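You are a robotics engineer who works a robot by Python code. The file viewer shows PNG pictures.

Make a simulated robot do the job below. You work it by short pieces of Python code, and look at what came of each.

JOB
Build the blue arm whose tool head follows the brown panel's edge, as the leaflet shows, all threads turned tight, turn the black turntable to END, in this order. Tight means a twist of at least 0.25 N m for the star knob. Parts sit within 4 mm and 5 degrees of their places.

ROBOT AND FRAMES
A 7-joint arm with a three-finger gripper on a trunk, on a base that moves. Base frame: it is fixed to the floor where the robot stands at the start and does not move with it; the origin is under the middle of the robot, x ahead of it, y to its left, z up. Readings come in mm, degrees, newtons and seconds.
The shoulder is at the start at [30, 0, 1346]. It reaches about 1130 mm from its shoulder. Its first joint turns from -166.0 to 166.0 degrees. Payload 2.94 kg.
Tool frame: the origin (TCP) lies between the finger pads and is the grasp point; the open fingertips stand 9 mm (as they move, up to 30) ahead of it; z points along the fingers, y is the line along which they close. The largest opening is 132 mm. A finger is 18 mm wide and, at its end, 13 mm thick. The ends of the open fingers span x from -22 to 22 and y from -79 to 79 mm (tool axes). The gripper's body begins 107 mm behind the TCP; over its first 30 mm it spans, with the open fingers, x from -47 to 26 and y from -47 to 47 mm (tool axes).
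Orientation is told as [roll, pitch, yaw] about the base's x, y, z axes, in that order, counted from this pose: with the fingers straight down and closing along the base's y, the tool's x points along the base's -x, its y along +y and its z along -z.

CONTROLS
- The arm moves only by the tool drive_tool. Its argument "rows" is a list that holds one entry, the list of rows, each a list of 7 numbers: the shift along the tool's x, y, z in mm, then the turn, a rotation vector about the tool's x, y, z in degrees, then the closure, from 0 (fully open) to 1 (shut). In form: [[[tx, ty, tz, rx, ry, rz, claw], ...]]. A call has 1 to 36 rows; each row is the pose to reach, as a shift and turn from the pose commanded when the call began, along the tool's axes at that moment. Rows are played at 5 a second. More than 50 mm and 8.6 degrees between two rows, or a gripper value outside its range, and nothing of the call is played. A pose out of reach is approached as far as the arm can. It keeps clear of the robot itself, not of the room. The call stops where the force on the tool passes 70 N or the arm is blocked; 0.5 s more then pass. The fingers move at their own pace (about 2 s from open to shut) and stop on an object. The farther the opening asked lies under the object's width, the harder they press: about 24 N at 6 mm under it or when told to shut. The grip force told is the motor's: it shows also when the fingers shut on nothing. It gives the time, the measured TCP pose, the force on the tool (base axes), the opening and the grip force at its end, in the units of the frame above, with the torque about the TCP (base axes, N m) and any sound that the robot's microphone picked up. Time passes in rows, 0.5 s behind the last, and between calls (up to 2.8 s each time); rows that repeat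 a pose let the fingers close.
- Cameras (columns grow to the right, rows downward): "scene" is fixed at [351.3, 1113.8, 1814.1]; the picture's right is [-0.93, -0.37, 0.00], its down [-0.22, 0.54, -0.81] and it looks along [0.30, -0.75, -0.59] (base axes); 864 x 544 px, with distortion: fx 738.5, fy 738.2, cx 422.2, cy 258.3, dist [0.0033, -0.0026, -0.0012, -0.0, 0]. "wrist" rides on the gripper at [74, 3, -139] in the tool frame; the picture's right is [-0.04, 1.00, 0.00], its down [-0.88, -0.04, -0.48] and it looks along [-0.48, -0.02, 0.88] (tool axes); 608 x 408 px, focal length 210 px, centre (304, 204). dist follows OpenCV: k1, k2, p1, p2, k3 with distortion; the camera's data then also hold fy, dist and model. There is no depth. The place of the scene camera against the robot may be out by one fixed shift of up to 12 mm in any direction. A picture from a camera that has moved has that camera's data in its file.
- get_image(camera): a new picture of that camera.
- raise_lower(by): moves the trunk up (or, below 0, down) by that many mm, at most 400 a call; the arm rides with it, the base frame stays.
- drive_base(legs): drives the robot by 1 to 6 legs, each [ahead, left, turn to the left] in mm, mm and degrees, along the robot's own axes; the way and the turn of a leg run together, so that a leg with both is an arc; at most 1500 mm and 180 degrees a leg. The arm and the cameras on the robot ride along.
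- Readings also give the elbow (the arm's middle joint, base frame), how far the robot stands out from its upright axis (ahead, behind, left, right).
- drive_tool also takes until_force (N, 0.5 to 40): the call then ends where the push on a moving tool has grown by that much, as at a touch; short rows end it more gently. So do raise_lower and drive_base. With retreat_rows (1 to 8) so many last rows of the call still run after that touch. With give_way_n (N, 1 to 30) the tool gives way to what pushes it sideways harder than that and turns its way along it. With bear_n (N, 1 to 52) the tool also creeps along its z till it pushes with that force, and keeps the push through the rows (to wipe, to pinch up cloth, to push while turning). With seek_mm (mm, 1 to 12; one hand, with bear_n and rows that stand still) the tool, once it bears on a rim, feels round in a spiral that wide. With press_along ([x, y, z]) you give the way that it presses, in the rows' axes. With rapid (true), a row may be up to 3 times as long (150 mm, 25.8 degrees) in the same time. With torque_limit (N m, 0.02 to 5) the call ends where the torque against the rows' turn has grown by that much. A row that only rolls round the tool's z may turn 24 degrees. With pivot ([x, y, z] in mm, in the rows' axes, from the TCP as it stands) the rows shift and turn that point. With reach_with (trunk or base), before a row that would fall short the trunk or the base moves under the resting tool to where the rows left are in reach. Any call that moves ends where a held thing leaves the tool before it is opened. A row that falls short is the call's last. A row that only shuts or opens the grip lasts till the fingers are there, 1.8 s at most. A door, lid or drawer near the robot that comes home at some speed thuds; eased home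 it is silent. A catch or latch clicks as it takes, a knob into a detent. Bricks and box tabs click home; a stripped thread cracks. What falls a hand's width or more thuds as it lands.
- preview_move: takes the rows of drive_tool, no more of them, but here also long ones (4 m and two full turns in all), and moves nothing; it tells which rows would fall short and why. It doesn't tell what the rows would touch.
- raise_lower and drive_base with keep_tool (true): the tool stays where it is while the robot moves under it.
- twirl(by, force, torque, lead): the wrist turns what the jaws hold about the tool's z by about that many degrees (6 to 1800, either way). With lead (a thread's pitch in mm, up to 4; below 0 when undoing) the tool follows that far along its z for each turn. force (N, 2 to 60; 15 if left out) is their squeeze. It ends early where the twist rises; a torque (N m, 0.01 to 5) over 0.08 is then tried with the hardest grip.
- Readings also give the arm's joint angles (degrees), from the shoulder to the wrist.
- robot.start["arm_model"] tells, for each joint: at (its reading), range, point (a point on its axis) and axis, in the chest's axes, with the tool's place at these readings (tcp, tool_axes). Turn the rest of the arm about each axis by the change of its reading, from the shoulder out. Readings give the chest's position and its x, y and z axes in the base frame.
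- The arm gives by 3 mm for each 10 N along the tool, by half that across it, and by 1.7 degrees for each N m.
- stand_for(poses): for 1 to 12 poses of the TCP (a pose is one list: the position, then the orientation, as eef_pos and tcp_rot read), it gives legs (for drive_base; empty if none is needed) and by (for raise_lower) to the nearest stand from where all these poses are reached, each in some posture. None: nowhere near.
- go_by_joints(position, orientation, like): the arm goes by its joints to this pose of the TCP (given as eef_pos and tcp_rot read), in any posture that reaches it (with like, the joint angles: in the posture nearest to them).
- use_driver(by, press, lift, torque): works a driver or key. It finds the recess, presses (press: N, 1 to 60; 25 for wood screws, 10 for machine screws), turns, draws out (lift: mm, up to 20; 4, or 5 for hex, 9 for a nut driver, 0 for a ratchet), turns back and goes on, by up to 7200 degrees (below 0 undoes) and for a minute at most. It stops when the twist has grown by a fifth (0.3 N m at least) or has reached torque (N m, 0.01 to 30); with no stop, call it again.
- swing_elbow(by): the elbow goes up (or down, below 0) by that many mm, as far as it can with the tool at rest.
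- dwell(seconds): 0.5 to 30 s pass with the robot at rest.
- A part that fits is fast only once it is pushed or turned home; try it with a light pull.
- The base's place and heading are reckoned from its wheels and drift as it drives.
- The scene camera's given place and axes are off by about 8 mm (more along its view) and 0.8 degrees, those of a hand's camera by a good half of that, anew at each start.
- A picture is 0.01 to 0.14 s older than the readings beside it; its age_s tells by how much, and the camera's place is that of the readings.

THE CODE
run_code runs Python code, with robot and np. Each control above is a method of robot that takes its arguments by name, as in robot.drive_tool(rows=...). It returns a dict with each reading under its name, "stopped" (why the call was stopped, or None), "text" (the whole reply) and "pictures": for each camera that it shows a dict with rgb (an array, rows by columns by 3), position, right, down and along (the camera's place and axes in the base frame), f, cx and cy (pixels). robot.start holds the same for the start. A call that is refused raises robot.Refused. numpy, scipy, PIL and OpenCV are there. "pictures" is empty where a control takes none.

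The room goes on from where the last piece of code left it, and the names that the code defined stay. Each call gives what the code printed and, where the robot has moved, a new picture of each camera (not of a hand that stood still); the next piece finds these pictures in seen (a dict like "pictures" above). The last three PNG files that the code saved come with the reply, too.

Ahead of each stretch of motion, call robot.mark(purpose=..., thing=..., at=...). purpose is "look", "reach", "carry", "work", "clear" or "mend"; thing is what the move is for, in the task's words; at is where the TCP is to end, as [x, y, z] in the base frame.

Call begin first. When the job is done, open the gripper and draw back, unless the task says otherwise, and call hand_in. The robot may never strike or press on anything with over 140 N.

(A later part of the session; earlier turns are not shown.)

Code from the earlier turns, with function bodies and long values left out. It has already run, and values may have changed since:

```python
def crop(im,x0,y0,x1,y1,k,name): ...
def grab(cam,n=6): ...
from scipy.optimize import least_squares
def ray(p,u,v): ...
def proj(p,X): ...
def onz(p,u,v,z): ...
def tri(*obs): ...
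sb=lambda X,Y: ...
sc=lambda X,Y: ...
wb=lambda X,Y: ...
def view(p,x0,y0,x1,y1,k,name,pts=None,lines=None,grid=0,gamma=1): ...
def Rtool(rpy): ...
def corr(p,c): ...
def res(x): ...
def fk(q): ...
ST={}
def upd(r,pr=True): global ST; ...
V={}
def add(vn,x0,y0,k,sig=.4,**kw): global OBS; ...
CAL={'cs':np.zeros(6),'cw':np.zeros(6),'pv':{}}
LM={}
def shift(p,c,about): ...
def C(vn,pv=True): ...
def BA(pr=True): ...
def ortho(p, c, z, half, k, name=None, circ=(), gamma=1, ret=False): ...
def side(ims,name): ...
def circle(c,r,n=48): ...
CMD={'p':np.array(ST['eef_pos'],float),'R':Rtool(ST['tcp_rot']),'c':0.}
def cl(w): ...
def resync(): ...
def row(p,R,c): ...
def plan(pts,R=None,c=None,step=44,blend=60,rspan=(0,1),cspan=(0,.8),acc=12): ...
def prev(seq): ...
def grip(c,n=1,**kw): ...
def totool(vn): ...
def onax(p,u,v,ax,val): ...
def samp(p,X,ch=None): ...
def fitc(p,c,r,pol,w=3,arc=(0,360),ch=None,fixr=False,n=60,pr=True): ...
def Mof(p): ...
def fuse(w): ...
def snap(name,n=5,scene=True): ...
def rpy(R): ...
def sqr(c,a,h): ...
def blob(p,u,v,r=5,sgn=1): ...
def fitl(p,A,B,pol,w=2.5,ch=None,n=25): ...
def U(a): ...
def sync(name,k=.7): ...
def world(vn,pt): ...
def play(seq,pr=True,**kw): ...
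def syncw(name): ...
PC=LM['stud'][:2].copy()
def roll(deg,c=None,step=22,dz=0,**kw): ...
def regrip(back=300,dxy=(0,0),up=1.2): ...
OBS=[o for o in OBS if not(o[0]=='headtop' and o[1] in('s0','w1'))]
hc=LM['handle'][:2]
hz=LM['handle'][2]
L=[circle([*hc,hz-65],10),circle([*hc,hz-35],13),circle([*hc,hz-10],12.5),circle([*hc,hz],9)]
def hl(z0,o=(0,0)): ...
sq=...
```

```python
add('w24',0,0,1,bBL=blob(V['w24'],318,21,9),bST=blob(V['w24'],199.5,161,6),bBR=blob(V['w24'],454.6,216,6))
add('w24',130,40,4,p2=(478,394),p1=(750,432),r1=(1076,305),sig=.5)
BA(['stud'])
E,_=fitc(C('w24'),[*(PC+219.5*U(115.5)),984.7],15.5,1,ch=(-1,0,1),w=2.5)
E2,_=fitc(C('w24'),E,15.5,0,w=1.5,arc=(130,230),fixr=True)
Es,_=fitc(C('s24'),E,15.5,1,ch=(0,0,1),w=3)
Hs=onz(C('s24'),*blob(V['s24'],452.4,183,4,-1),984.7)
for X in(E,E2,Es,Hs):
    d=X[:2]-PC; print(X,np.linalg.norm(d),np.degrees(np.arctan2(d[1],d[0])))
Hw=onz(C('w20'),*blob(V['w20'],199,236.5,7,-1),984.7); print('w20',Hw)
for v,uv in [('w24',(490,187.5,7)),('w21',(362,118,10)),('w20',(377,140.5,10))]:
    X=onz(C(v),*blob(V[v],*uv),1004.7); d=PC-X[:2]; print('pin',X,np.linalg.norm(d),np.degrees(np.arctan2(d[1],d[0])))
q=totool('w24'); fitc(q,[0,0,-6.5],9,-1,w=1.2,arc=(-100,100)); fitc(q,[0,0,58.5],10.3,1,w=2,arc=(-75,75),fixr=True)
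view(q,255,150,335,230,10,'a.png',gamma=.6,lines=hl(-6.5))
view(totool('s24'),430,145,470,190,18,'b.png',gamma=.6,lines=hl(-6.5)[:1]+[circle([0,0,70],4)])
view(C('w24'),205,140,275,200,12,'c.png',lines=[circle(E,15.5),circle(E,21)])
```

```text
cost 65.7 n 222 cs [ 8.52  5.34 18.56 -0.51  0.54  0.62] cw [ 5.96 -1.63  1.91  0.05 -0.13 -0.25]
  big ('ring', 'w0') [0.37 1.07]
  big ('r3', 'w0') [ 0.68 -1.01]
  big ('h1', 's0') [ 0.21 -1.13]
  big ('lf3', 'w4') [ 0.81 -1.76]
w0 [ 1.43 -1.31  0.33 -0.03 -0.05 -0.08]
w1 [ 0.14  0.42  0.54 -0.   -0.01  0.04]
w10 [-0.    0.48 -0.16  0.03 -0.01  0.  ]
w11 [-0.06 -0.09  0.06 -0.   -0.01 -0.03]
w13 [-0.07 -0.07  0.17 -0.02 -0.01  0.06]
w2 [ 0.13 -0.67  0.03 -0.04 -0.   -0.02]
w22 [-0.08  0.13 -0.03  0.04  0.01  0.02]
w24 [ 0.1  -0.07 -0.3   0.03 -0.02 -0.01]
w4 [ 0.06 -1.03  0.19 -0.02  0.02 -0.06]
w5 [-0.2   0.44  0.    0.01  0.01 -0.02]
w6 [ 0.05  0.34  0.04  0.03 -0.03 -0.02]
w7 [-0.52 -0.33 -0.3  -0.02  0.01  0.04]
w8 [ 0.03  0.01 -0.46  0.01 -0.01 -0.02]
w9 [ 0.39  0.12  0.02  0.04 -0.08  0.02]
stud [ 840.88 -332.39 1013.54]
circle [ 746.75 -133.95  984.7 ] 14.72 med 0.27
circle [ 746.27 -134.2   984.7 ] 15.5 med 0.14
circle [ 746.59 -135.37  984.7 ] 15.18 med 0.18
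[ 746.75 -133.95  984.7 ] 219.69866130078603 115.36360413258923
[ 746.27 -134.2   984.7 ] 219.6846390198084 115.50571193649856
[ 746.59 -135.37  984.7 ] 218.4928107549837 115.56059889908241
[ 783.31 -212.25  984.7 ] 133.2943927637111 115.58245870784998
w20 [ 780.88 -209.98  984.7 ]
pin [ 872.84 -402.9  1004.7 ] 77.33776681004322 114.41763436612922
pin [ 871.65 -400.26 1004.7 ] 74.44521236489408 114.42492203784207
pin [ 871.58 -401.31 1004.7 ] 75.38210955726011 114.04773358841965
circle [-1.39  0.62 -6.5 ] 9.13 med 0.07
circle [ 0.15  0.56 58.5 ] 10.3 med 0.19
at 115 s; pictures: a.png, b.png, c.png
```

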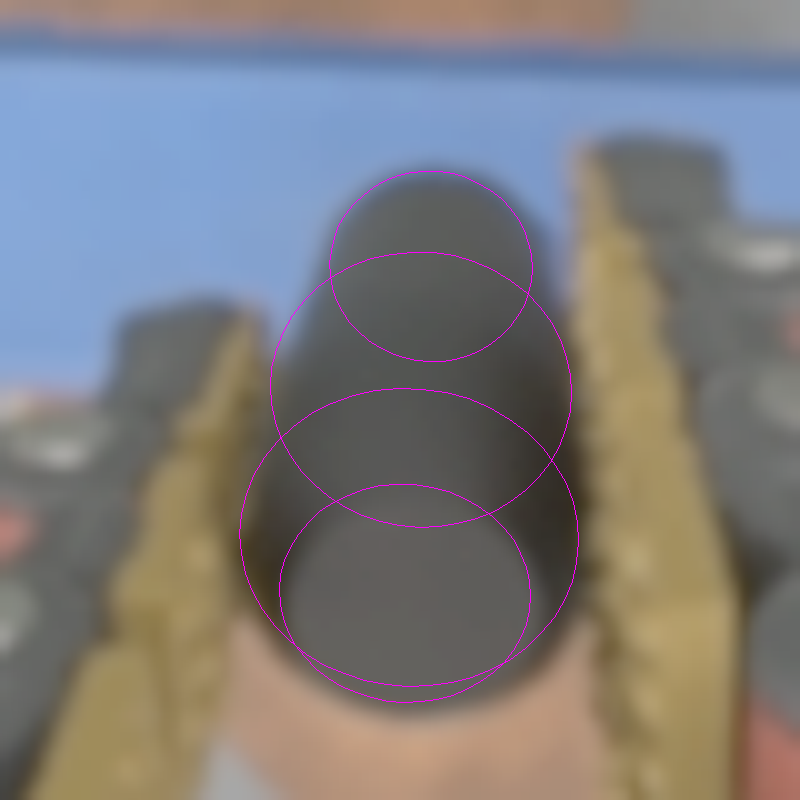

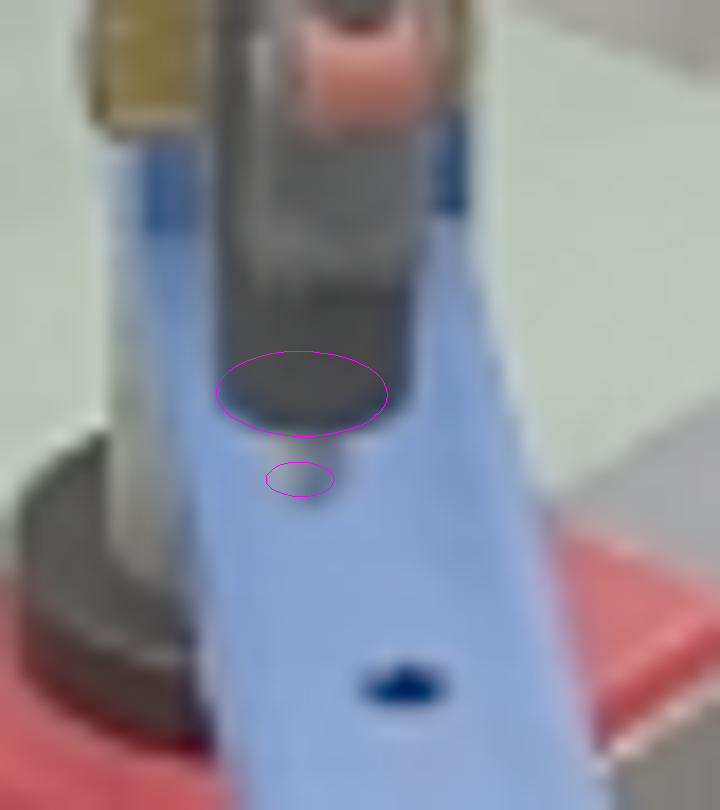

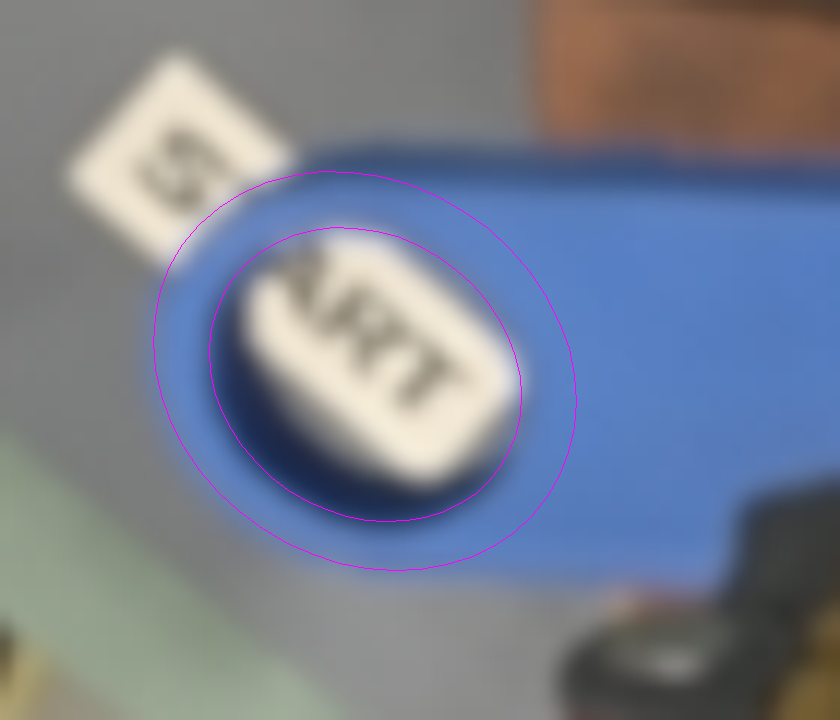

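```python
syncw('24')
G=np.array([783.15,-210.4])
play(plan([[*G,1072],[*G,1063]],R=-150,blend=6,acc=6))
snap('25')
view(C('s25'),430,145,470,195,18,'b.png',gamma=.6)
```

```text
t 116.6 pos [782.4, -210.8, 1060.7] rot [0.2, 0.1, -149.9] F [0.5, 0.0, -1.3] M [0.0, 0.02, -0.02] w 26.5 gf 23.7 stop None
   > joints allow a turn about the tool's z of: [60.0, -280.0]
snap 25 tcp [ 781.81 -209.38 1061.38] raw [ 781.42 -208.44 1061.84] cmd [ 783.15 -210.4  1063.  ] rpy [   0.22    0.15 -150.03]
at 117 s; pictures: scene, wrist, b.png
```

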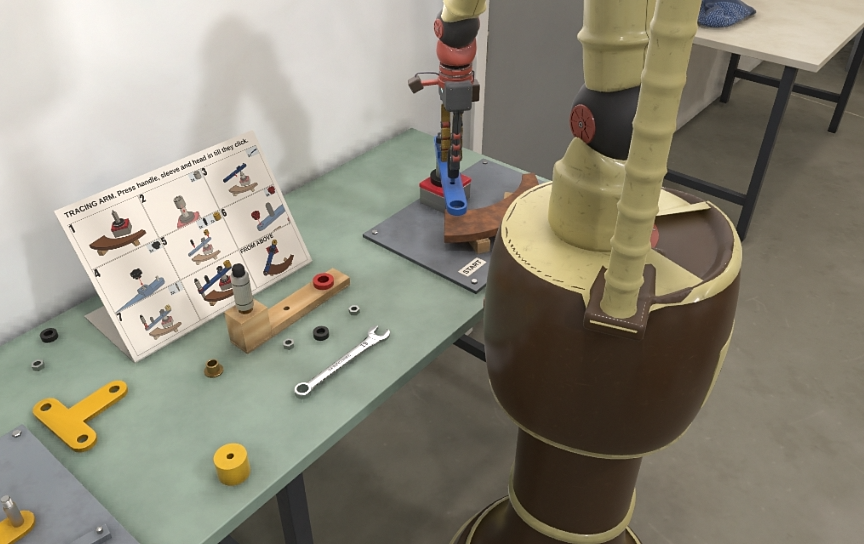

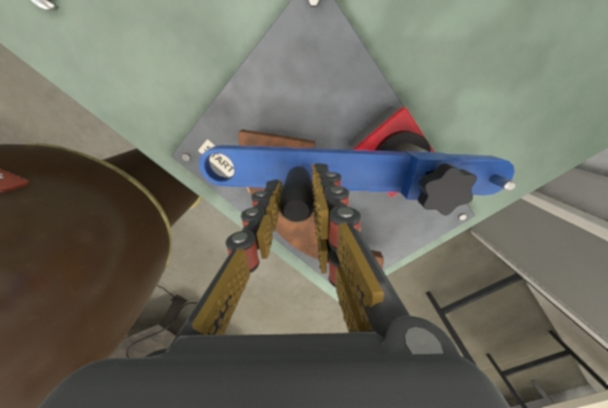

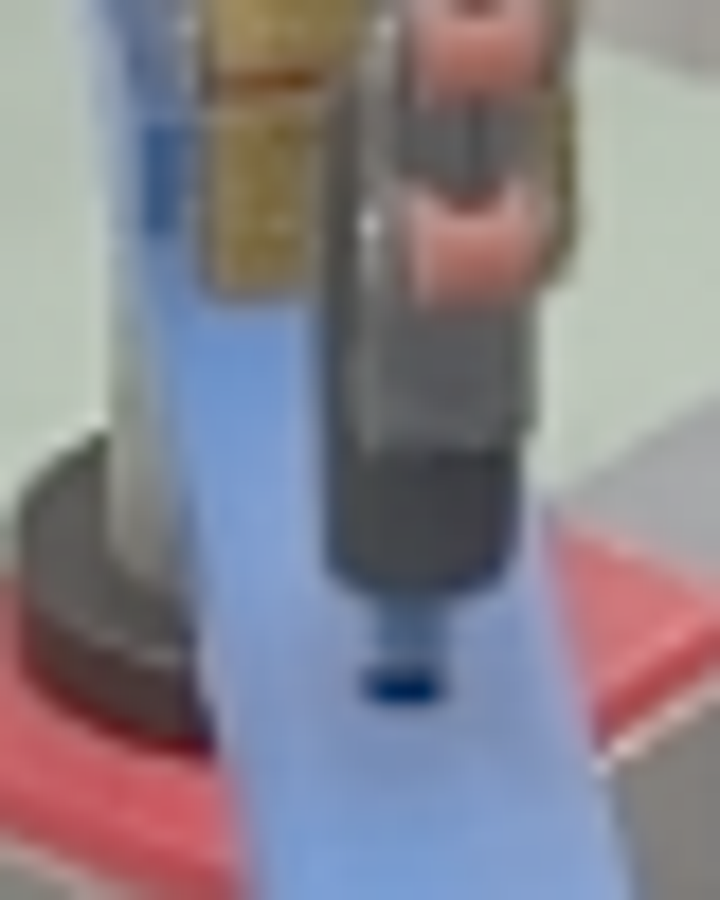

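```python
def reg(vn,names,rad=7):
    for k in names:
        u,v=proj(C(vn),LM[k])[0]
        add(vn,0,0,1,**{k:blob(V[vn],u,v,rad)})
    ob=[o for o in OBS if o[1]==vn and o[0] in LM]
    def f(c):
        CAL['pv'][vn]=c
        return np.r_[np.concatenate([(proj(C(vn),LM[o[0]])[0]-o[2:4])/o[4] for o in ob]),c/[.5,.5,.5,.1,.1,.1]]
    o=least_squares(f,np.zeros(6),loss='soft_l1'); f(o.x); print('reg',vn,o.x,o.fun[:-6])
reg('w25',['bST','bBR'],6)
tip=world('w25',[-.7,.5,71.5]); print(tip)
E,_=fitc(C('w25'),[746.4,-134.2,984.7],15.5,1,ch=(-1,0,1),w=2.5)
syncw('25')
G=CMD['p'][:2]+[1.3,-.6]
play([(np.array([*G,z]),CMD['R'],CMD['c']) for z in [1060.5,1059,1057,1055,1053,1051,1049,1047,1045,1043,1041]],until_force=5)
snap('26')
view(C('s26'),430,145,470,195,18,'b.png',gamma=.6)
```

```text
reg w25 [ 0.29  0.09  0.01 -0.   -0.04 -0.01] [-0.12 -0.64  0.27 -0.06]
[ 782.1  -210.22  989.9 ]
circle [ 746.52 -134.06  984.7 ] 15.26 med 0.16
t 119.4 pos [784.5, -211.8, 1046.1] rot [-0.1, 0.0, -150.0] F [-1.3, 3.2, 0.0] M [0.12, 0.08, -0.01] w 26.5 gf 24.4 stop stopped in row 11: the force on the tool changed by as much as was asked; the commanded pose now lies on the row's line, as far along as the tool got
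   > joints allow a turn about the tool's z of: [60.0, -280.0]
   > stopped in row 11: the force on the tool changed by as much as was asked; the commanded pose now lies on the row's line, as far along as the tool got
snap 26 tcp [ 784.22 -211.08 1045.99] raw [ 784.04 -210.61 1045.91] cmd [ 784.5 -211.8 1046.1] rpy [  -0.15    0.09 -150.07]
at 119 s; pictures: scene, wrist, b.png
```

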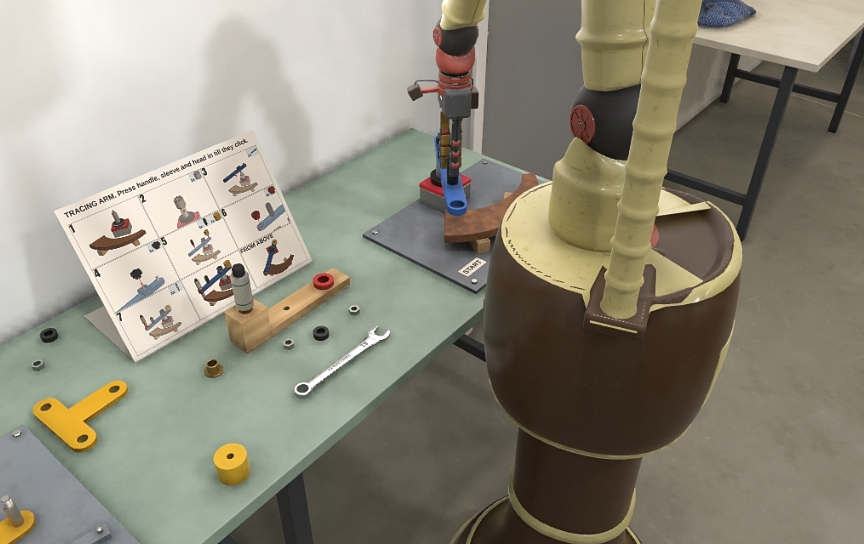

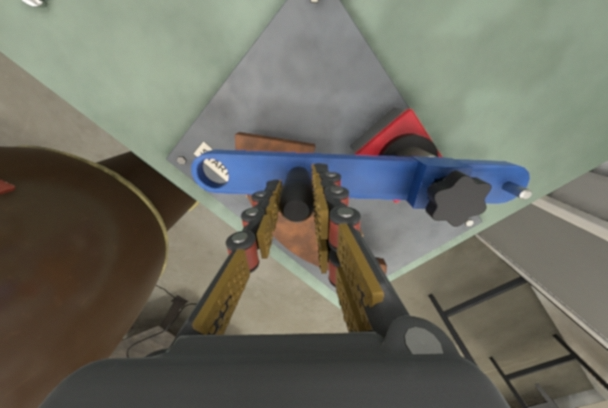

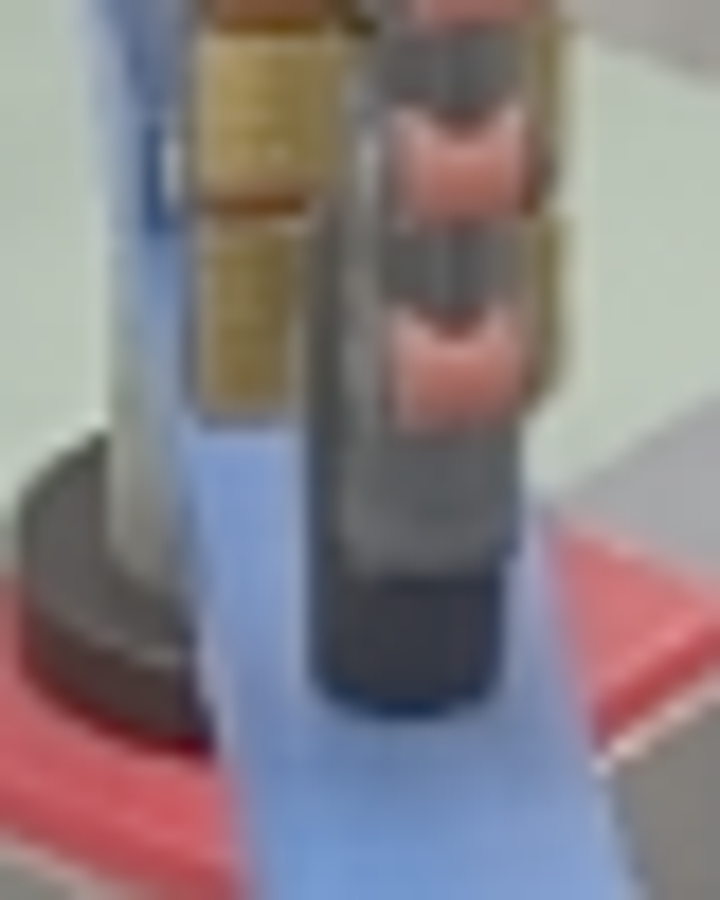

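```python
robot.mark(purpose='work',thing='black handle',at=[784,-211,1043])
def press(d,F,dxy=(0,0),step=1.2,**kw):
    n=int(np.ceil(abs(d)/step)); p=CMD['p'].copy()
    return play([(p+[*dxy,-d*(i+1)/n],CMD['R'],CMD['c']) for i in range(n)],until_force=F,**kw)
press(10,28,(-.2,.5))
snap('27')
view(C('s27'),430,145,470,195,18,'b.png',gamma=.6)
fitc(totool('w27'),[0,0,-6.5],9,-1,w=1.2,arc=(-100,100))
```

```text
t 121.4 pos [784.0, -210.2, 1043.6] rot [0.0, -0.1, -149.9] F [-5.4, 3.2, 21.1] M [0.16, 0.22, 0.01] w 26.5 gf 23.9 stop None
   > joints allow a turn about the tool's z of: [60.0, -280.0]
   > heard: snap
snap 27 tcp [ 782.63 -209.73 1043.53] raw [ 781.71 -209.42 1043.49] cmd [ 784.3 -211.3 1036.1] rpy [  -0.07   -0.08 -149.98]
circle [-1.37  0.47 -6.5 ] 9.19 med 0.05
at 121 s; pictures: scene, wrist, b.png
```

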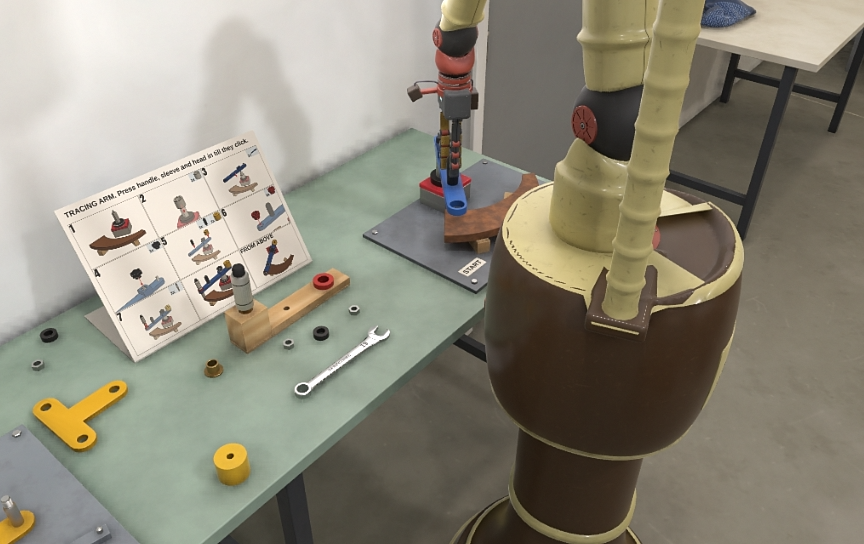

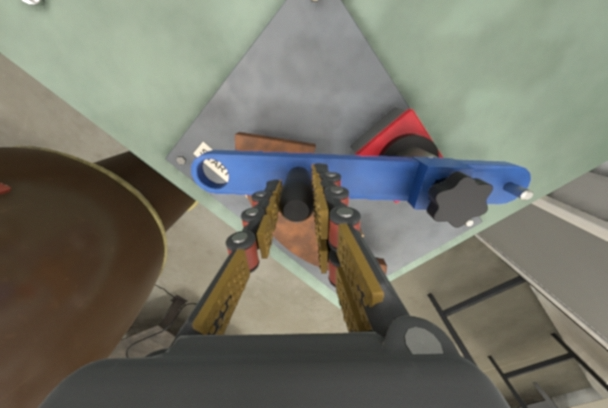

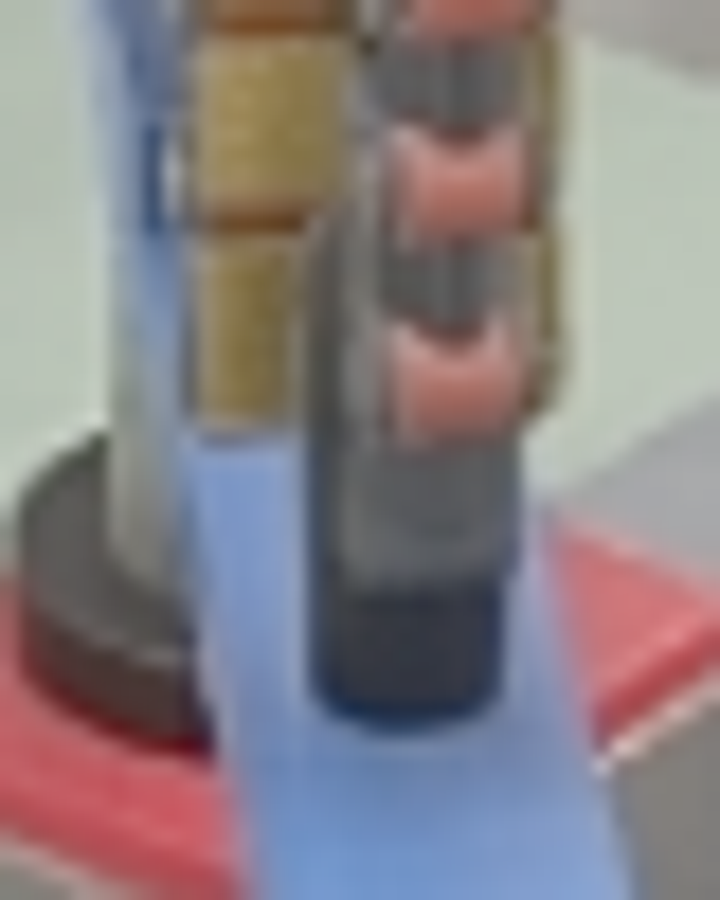

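```python
def pull(d):
    p=CMD['p'].copy()
    return play([(p+[0,0,a],CMD['R'],CMD['c']) for a in (d*.4,d*.75,d,d,d)])
pull(8.6)
```

```text
t 122.5 pos [784.0, -210.2, 1043.6] rot [0.0, 0.0, -149.9] F [-1.4, 3.8, 1.5] M [0.08, 0.14, 0.01] w 26.5 gf 23.5 stop None
   > mean force: [-1.47, 3.1, 2.19]
   > joints allow a turn about the tool's z of: [60.0, -280.0]
at 123 s; pictures: scene, wrist
```

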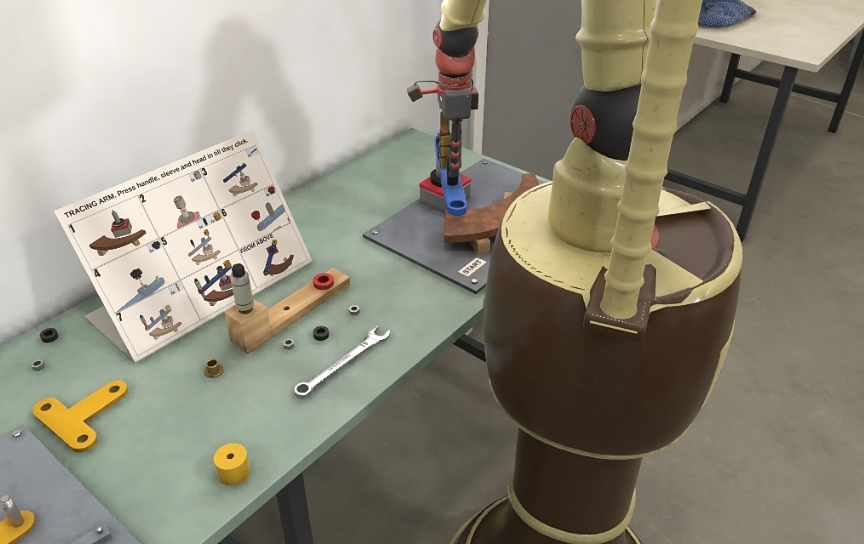

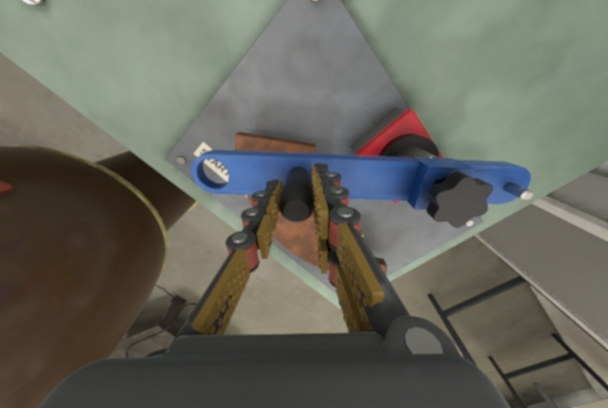

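```python
play([(CMD['p']+[0,0,2.6],CMD['R'],CMD['c'])]*3)
```

```text
t 123.2 pos [784.0, -210.3, 1043.7] rot [-0.1, 0.0, -149.9] F [-1.5, 1.9, -5.8] M [0.02, 0.09, 0.01] w 26.5 gf 24.2 stop None
   > mean force: [-1.65, 3.17, -4.94]
   > joints allow a turn about the tool's z of: [60.0, -280.0]
at 123 s; pictures: scene, wrist
```

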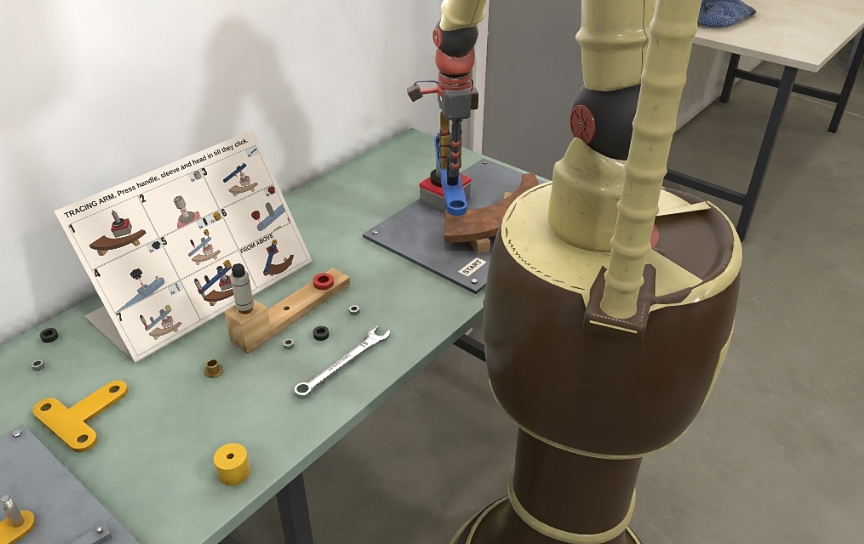

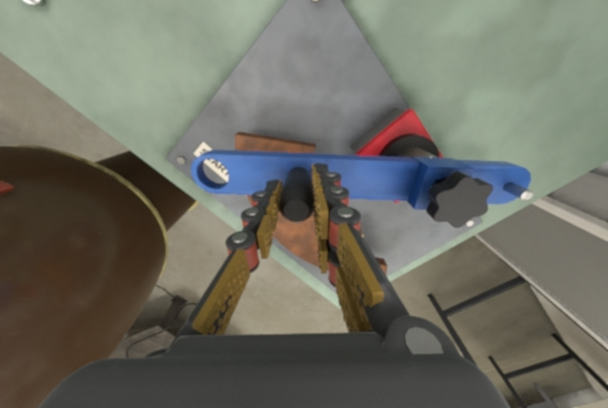

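```python
robot.mark(purpose='clear',thing='black handle',at=[784,-210,1105])
grip(cl(46),pr=False); resync(); CMD['p']=CMD['p']+[-.7,.6,0]
Y=LM['yel'][:2]
robot.mark(purpose='reach',thing='yellow weight',at=[*Y,888])
sq=plan([[*CMD['p'][:2],1125],[*Y,1040],[*Y,945]],R=-64.5,c=cl(72),blend=[35,80],rspan=(.1,.85),cspan=(.1,.7))
r=play(sq)
snap('28')
c,_=fitc(C('w28'),LM['yel'],25,-1,ch=(1,0,-1)); c2,_=fitc(C('w28'),LM['yel'],5.3,1,w=2)
view(C('w28'),240,120,360,220,8,'a.png',grid=10,lines=[circle(c2,25),circle(c2,5.3)])
view(C('s28'),410,100,490,230,8,'c.png',grid=10)
```

```text
t 130.9 pos [885.6, 523.8, 945.6] rot [0.1, -0.3, -64.2] F [-0.8, -0.3, -0.6] M [0.01, -0.01, -0.03] w 71.8 gf 0.0 stop None
   > joints allow a turn about the tool's z of: [60.0, -280.0]
snap 28 tcp [884.92 524.16 945.54] raw [884.46 524.41 945.49] cmd [886.58 523.8  945.  ] rpy [  0.06  -0.26 -64.23]
circle [886.02 523.25 887.39] 25.01 med 0.09
circle [885.99 522.88 887.39] 4.91 med 0.06
at 131 s; pictures: scene, wrist, a.png, c.png
```

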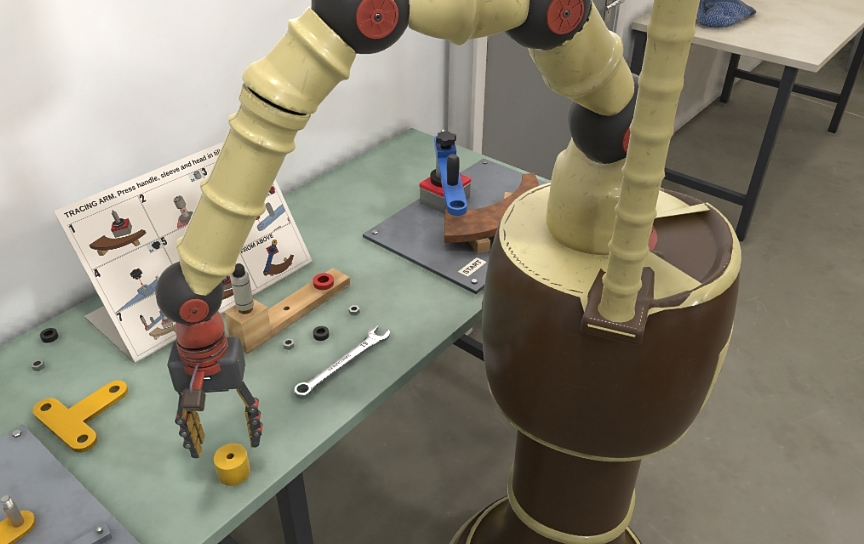

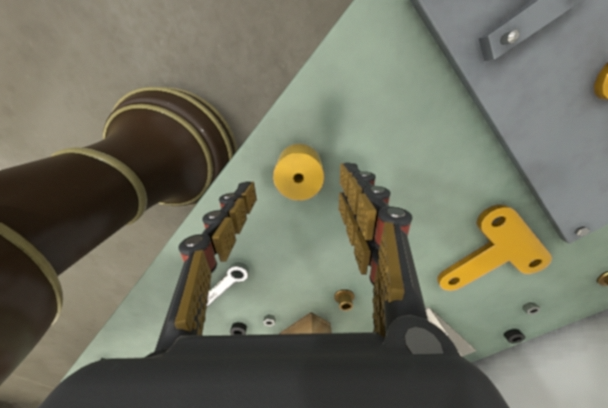

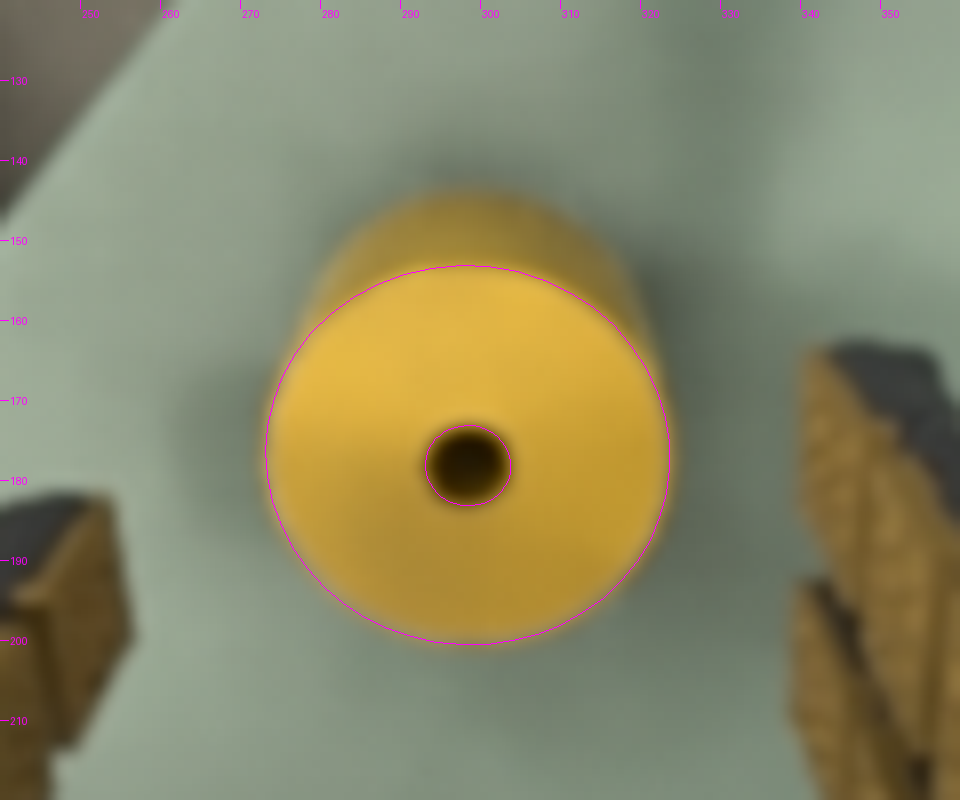

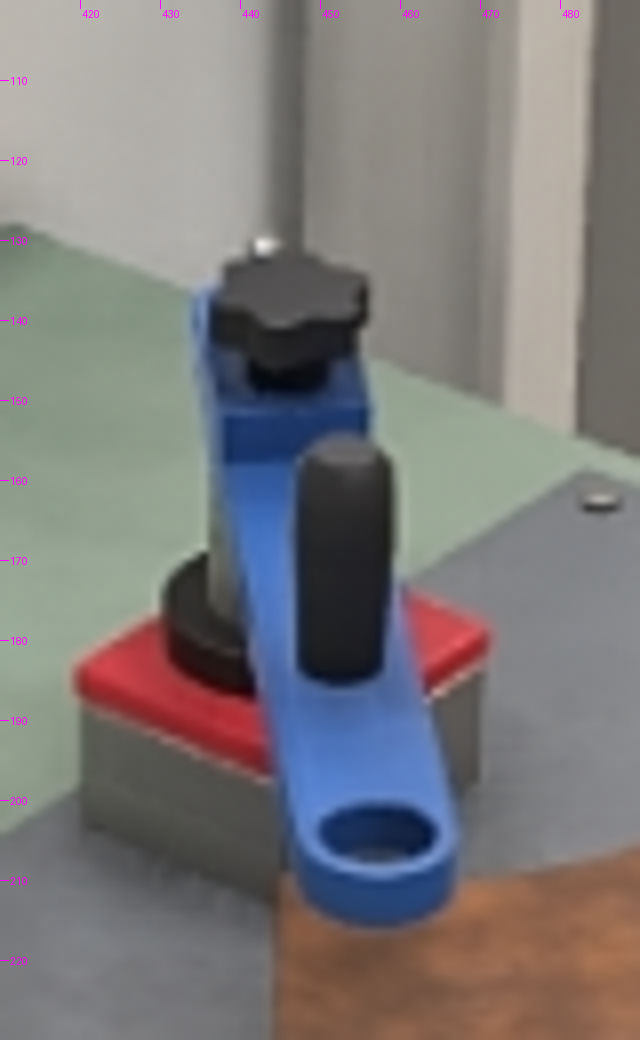

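```python
for v,uv in [('w24',(490,187.5,7)),('w21',(362,118,10)),('w20',(377,140.5,10)),('w26',(525,195,8))]:
    add(v,0,0,1,pin2=blob(V[v],*uv),sig=.5)
add('s28',410,100,8,pin2=(265,245),sig=.5)
reg('w20',['bBL','bBR'],8); reg('w21',['bBL','bBR'],8); reg('w26',['bST'],7)
BA(['pin2','stud'])
sync('28')
sq=plan([[886.2,523.3,887.5]],R=-64.5,c=cl(62),cspan=(.2,1),acc=8)
play(sq+[(sq[-1][0],sq[-1][1],cl(36))]*4)
snap('29')
fitc(totool('w29'),[0,0,0],25,-1,ch=(1,0,-1)); fitc(totool('w29'),[0,0,0],5,1,w=2)
if 45<ST['grip_width']<53:
    sync('29'); G=LM['pin2'][:2]
    robot.mark(purpose='carry',thing='yellow weight',at=[*G,1025])
    sq=plan([[884,500,1105],[*G,1105],[*G,1058]],R=-64.5,blend=[160,30])
    play(sq+[sq[-1]])
    snap('30')
    view(C('w30'),0,0,608,408,2,'b.png',pts=[LM[k] for k in('bBL','bBR','bST','bEND','pin2','p1','p2','p3','p4','r1','r2','r3','r4')])
    view(C('s30'),410,80,490,200,8,'c.png',grid=10)
```

```text
reg w20 [ 0.76 -0.12 -0.22 -0.01 -0.05 -0.02] [ 0.34 -0.65 -0.21 -0.6 ]
reg w21 [ 0.7  -0.39  0.11 -0.05 -0.06  0.09] [-0.11  0.05  0.4  -2.01]
reg w26 [ 0.15  0.29  0.02  0.04 -0.02 -0.04] [-0.43 -0.6 ]
cost 70.8 n 243 cs [ 8.12  5.5  18.58 -0.51  0.56  0.61] cw [ 5.94 -1.72  1.93  0.07 -0.15 -0.23]
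  big ('ring', 'w0') [0.38 1.07]
  big ('r3', 'w0') [ 0.65 -1.03]
  big ('h1', 's0') [ 0.21 -1.12]
  big ('lf3', 'w4') [ 0.82 -1.78]
w0 [ 1.57 -1.01  0.4  -0.02 -0.06 -0.07]
w1 [ 0.18  0.53  0.52  0.01 -0.02  0.06]
w10 [-0.04  0.46 -0.11  0.03 -0.01  0.  ]
w11 [ 0.02 -0.05  0.04  0.   -0.01 -0.02]
w13 [-0.22  0.05  0.24 -0.01  0.01  0.04]
w2 [ 0.12 -0.72  0.02 -0.04 -0.   -0.01]
w20 [ 0.3   0.06 -0.27 -0.01 -0.03 -0.04]
w21 [ 0.31 -0.39  0.08 -0.02 -0.04  0.09]
w22 [-0.21  0.02  0.04  0.02  0.02  0.03]
w24 [-0.03 -0.17 -0.2   0.02  0.02  0.  ]
w25 [ 0.06  0.01  0.01 -0.01 -0.01 -0.02]
w26 [-0.25  0.3  -0.28  0.05  0.02 -0.05]
w4 [ 0.04 -1.05  0.17 -0.01  0.03 -0.07]
w5 [-0.27  0.47  0.07  0.02  0.02 -0.02]
w6 [ 0.08  0.36  0.07  0.03 -0.03 -0.02]
w7 [-0.52 -0.33 -0.25 -0.02  0.01  0.04]
w8 [ 0.02 -0.01 -0.42  0.   -0.01 -0.01]
w9 [ 0.37  0.11  0.04  0.04 -0.07  0.03]
pin2 [ 872.71 -400.22 1007.31]
stud [ 840.69 -332.31 1013.52]
t 133.8 pos [886.4, 522.9, 887.0] rot [-0.2, 0.3, -64.6] F [-1.1, -0.6, 1.4] M [0.09, -0.06, -0.02] w 49.3 gf 23.9 stop None
   > mean force: [-0.33, -0.16, 0.92]
   > joints allow a turn about the tool's z of: [60.0, -280.0]
snap 29 tcp [885.78 522.39 887.39] raw [885.37 522.04 887.64] cmd [886.2 523.3 887.5] rpy [ -0.17   0.34 -64.57]
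circle [0.86 0.33 0.  ] 24.85 med 0.1
circle [0.68 0.12 0.  ] 5.18 med 0.11
t 140.7 pos [872.1, -399.0, 1060.9] rot [0.2, -0.3, -64.5] F [0.4, 0.0, -5.9] M [-0.01, -0.02, 0.04] w 49.3 gf 23.4 stop None
   > joints allow a turn about the tool's z of: [150.0, -180.0]
snap 30 tcp [ 871.04 -398.8  1061.18] raw [ 870.33 -398.67 1061.37] cmd [ 872.71 -400.22 1058.  ] rpy [  0.08  -0.29 -64.6 ]
at 141 s; pictures: scene, wrist, b.png, c.png
```

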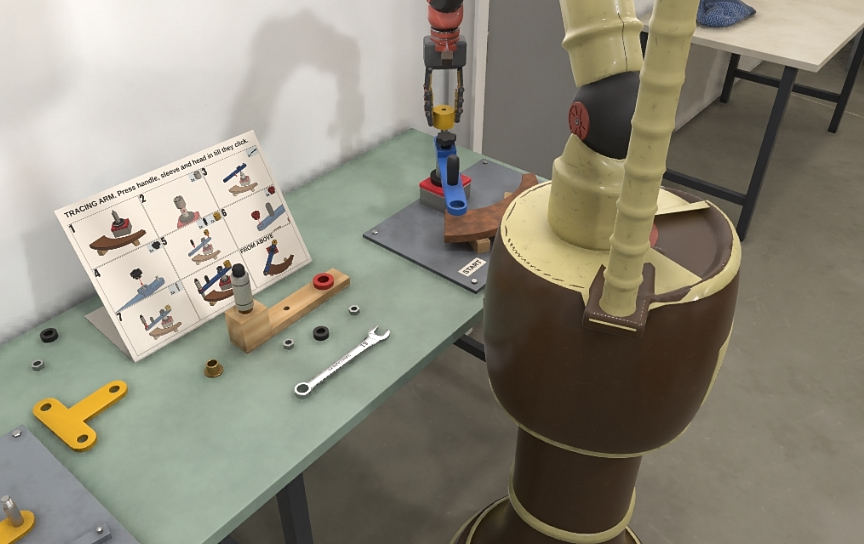

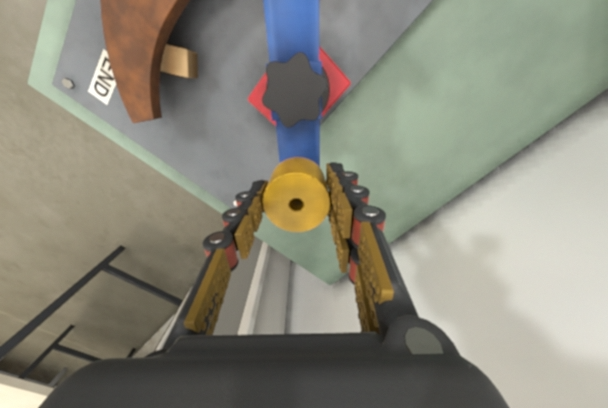

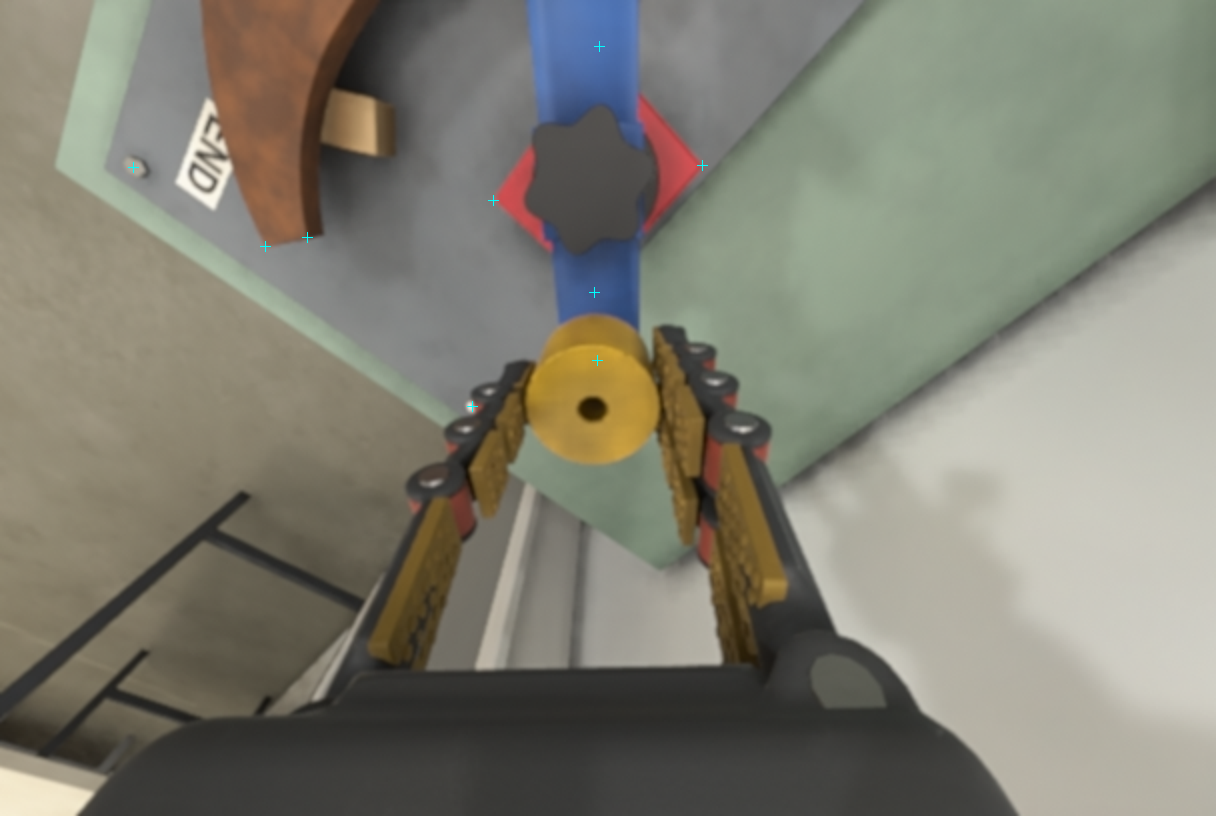

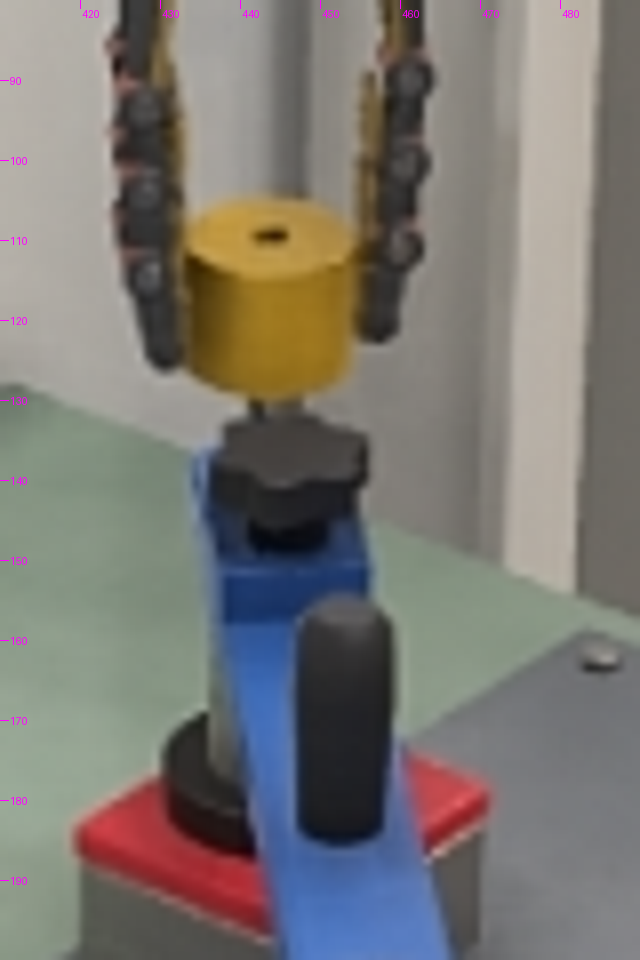

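```python
add('w30',0,0,2,p4=(265,246),p3=(305,238),r3=(493,200),r1=(703,165),sig=.6); reg('w30',['bEND'],9)
p=C('w30'); a=U(115.3); nrm=np.array([-a[1],a[0]]); hub=np.array([840.3,-332.5])
def armedges(p,segs,hub=hub,a=a):
    nrm=np.array([-a[1],a[0]]); out=[]
    for s0,s1 in segs:
        e=[]
        for sg in(1,-1):
            A,B,_=fitl(p,[*(hub+a*s0+nrm*21*sg),984.7],[*(hub+a*s1+nrm*21*sg),984.7],-sg,ch=(-1,0,1),w=3); e.append((A+B)/2)
        m=(e[0]+e[1])/2; print((s0+s1)/2,'mid',m,'w',round(np.linalg.norm(e[0]-e[1]),1),'lat',round((m[:2]-hub)@nrm,2))
armedges(p,[(-55,-38),(-38,-25),(25,45),(45,62)])
q=totool('w30'); wt,_=fitc(q,[0,0,0],5,1,w=2); wb_,_=fitc(q,[0,0,40],25,-1,ch=(1,0,-1),arc=(-50,50),fixr=True)
print(world('w30',wt),world('w30',wb_),'pin by model',hub-76*a)
side([ortho(p,hub,1029.7,35,10,circ=(24,),gamma=.7)],'a.png')
for v,uv in [('w13',(276.5,95,10)),('w14',(274,95,10)),('w15',(366,125.5,10)),('w19',(367,127,10))]:
    print(v,onz(C(v),*blob(V[v],*uv),1005.7))
```

```text
reg w30 [ 0.1  -0.07 -0.12 -0.   -0.   -0.  ] [ 0.44  0.54  2.12 -0.8  -0.13  0.64 -0.46 -0.09 -0.4  -0.15]
-46.5 mid [ 861.1 -374.1  984.7] w 41.8 lat -1.03
-31.5 mid [ 854.84 -360.47  984.7 ] w 41.8 lat -1.19
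35.0 mid [ 826.03 -300.53  984.7 ] w 41.9 lat -0.76
53.5 mid [ 818.13 -283.8   984.7 ] w 42.1 lat -0.77
circle [0.64 0.32 0.  ] 5.19 med 0.06
circle [ 0.05  0.57 40.  ] 25.0 med 0.09
[ 871.16 -398.16 1061.06] [ 871.77 -398.75 1021.06] pin by model [ 872.78 -401.21]
w13 [ 873.57 -398.36 1005.7 ]
w14 [ 872.95 -398.79 1005.7 ]
w15 [ 871.22 -400.5  1005.7 ]
w19 [ 871.64 -399.57 1005.7 ]
at 141 s; pictures: a.png
```

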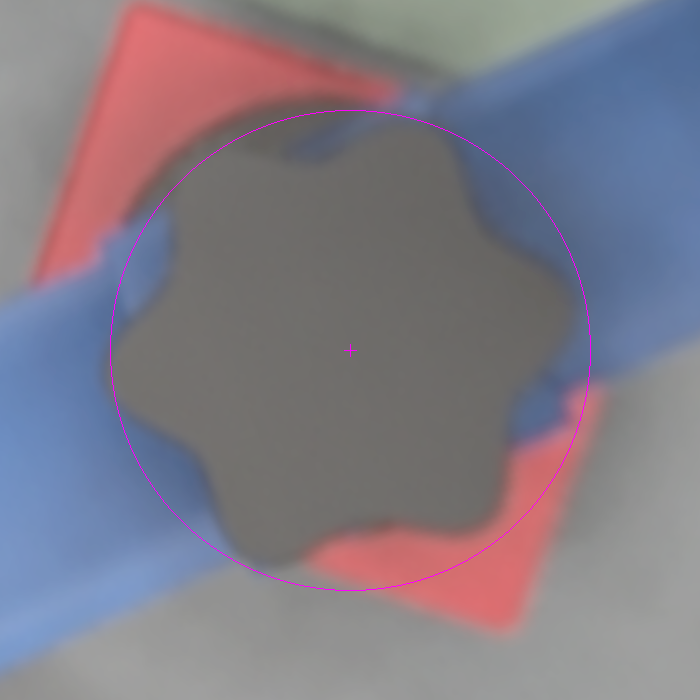

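```python
syncw('30')
G=CMD['p'][:2]+[1.5,-1.3]
play([(np.array([*G,z]),CMD['R'],CMD['c']) for z in [1059,1055,1051,1048,1046,1044,1041,1037,1033,1029,1026,1024,1022,1020]],until_force=5)
snap('31')
view(C('s31'),410,80,490,200,8,'c.png',grid=10)
```

```text
t 144.0 pos [872.9, -400.9, 1026.5] rot [0.2, -0.3, -64.5] F [0.5, -0.2, -5.2] M [-0.03, 0.0, 0.0] w 49.3 gf 23.7 stop stopped in row 14: the force on the tool changed by as much as was asked; the commanded pose now lies on the row's line, as far along as the tool got
   > joints allow a turn about the tool's z of: [150.0, -180.0]
   > stopped in row 14: the force on the tool changed by as much as was asked; the commanded pose now lies on the row's line, as far along as the tool got
snap 31 tcp [ 871.75 -400.01 1026.04] raw [ 870.99 -399.41 1025.73] cmd [ 872.9 -400.9 1026.5] rpy [  0.08  -0.23 -64.57]
at 144 s; pictures: scene, wrist, c.png
```

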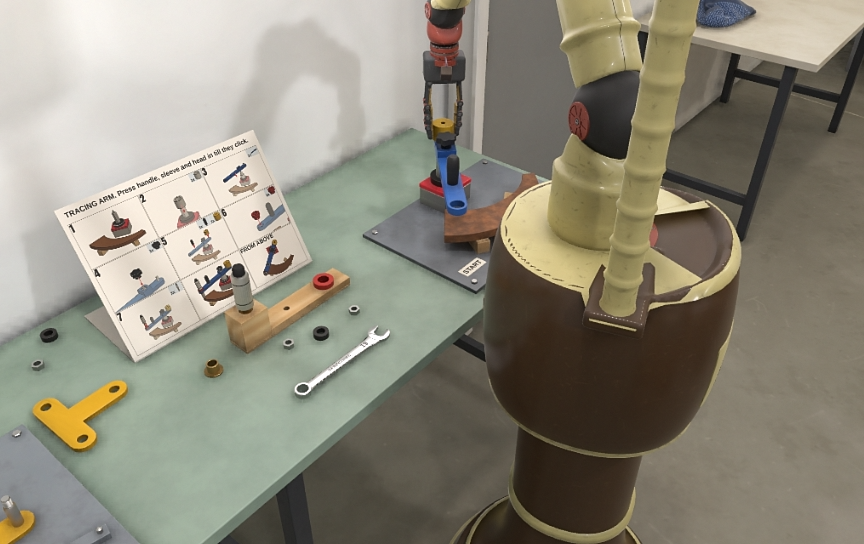

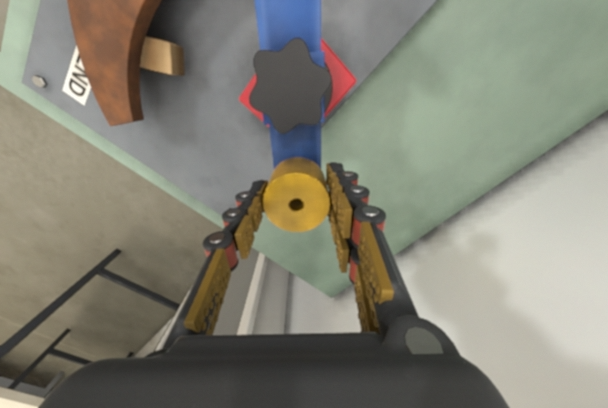

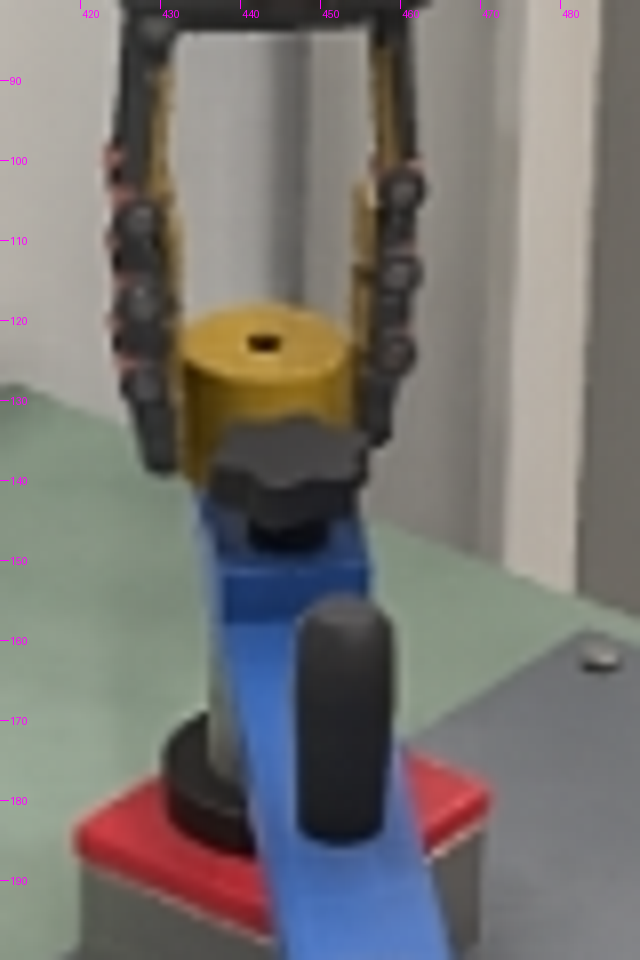

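```python
sync('31',1)
robot.mark(purpose='clear',thing='yellow weight',at=[872,-400,1095])
grip(cl(66))
S_=LM['sleeve'][:2]
robot.mark(purpose='reach',thing='red sleeve',at=[*S_,898.5])
sq=plan([[*CMD['p'][:2],1112],[*S_,1050],[*S_,940]],R=-64.5,blend=[30,80])
r=play(sq)
snap('32')
c,_=fitc(C('w32'),LM['sleeve'],11,1,ch=(1,0,0)); c2,_=fitc(C('w32'),LM['sleeve'],21,1,ch=(0,1,0),arc=(190,400))
view(C('w32'),240,120,360,220,8,'a.png',grid=10,lines=[circle(c,21),circle(c,11),circle(c-[0,0,12],21)])
view(C('s32'),410,100,490,230,8,'c.png',grid=10)
```

```text
t 145.3 pos [873.4, -401.0, 1026.6] rot [0.1, -0.2, -64.5] F [0.2, 0.4, 0.6] M [0.0, -0.06, -0.02] w 65.9 gf 0.2 stop None
   > mean force: [-0.31, -0.01, -1.36]
   > joints allow a turn about the tool's z of: [150.0, -180.0]
t 149.9 pos [960.8, 69.9, 940.0] rot [0.1, -0.3, -64.5] F [-0.5, 0.5, 0.4] M [-0.01, 0.0, -0.03] w 65.9 gf 0.1 stop None
   > joints allow a turn about the tool's z of: [110.0, -230.0]
snap 32 tcp [960.21  70.29 939.99] raw [959.81  70.55 939.99] cmd [959.48  70.99 940.  ] rpy [ -0.    -0.25 -64.54]
circle [959.28  70.99 879.59] 11.3 med 0.1
circle [959.23  71.19 879.59] 20.94 med 0.17
at 150 s; pictures: scene, wrist, a.png, c.png
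```

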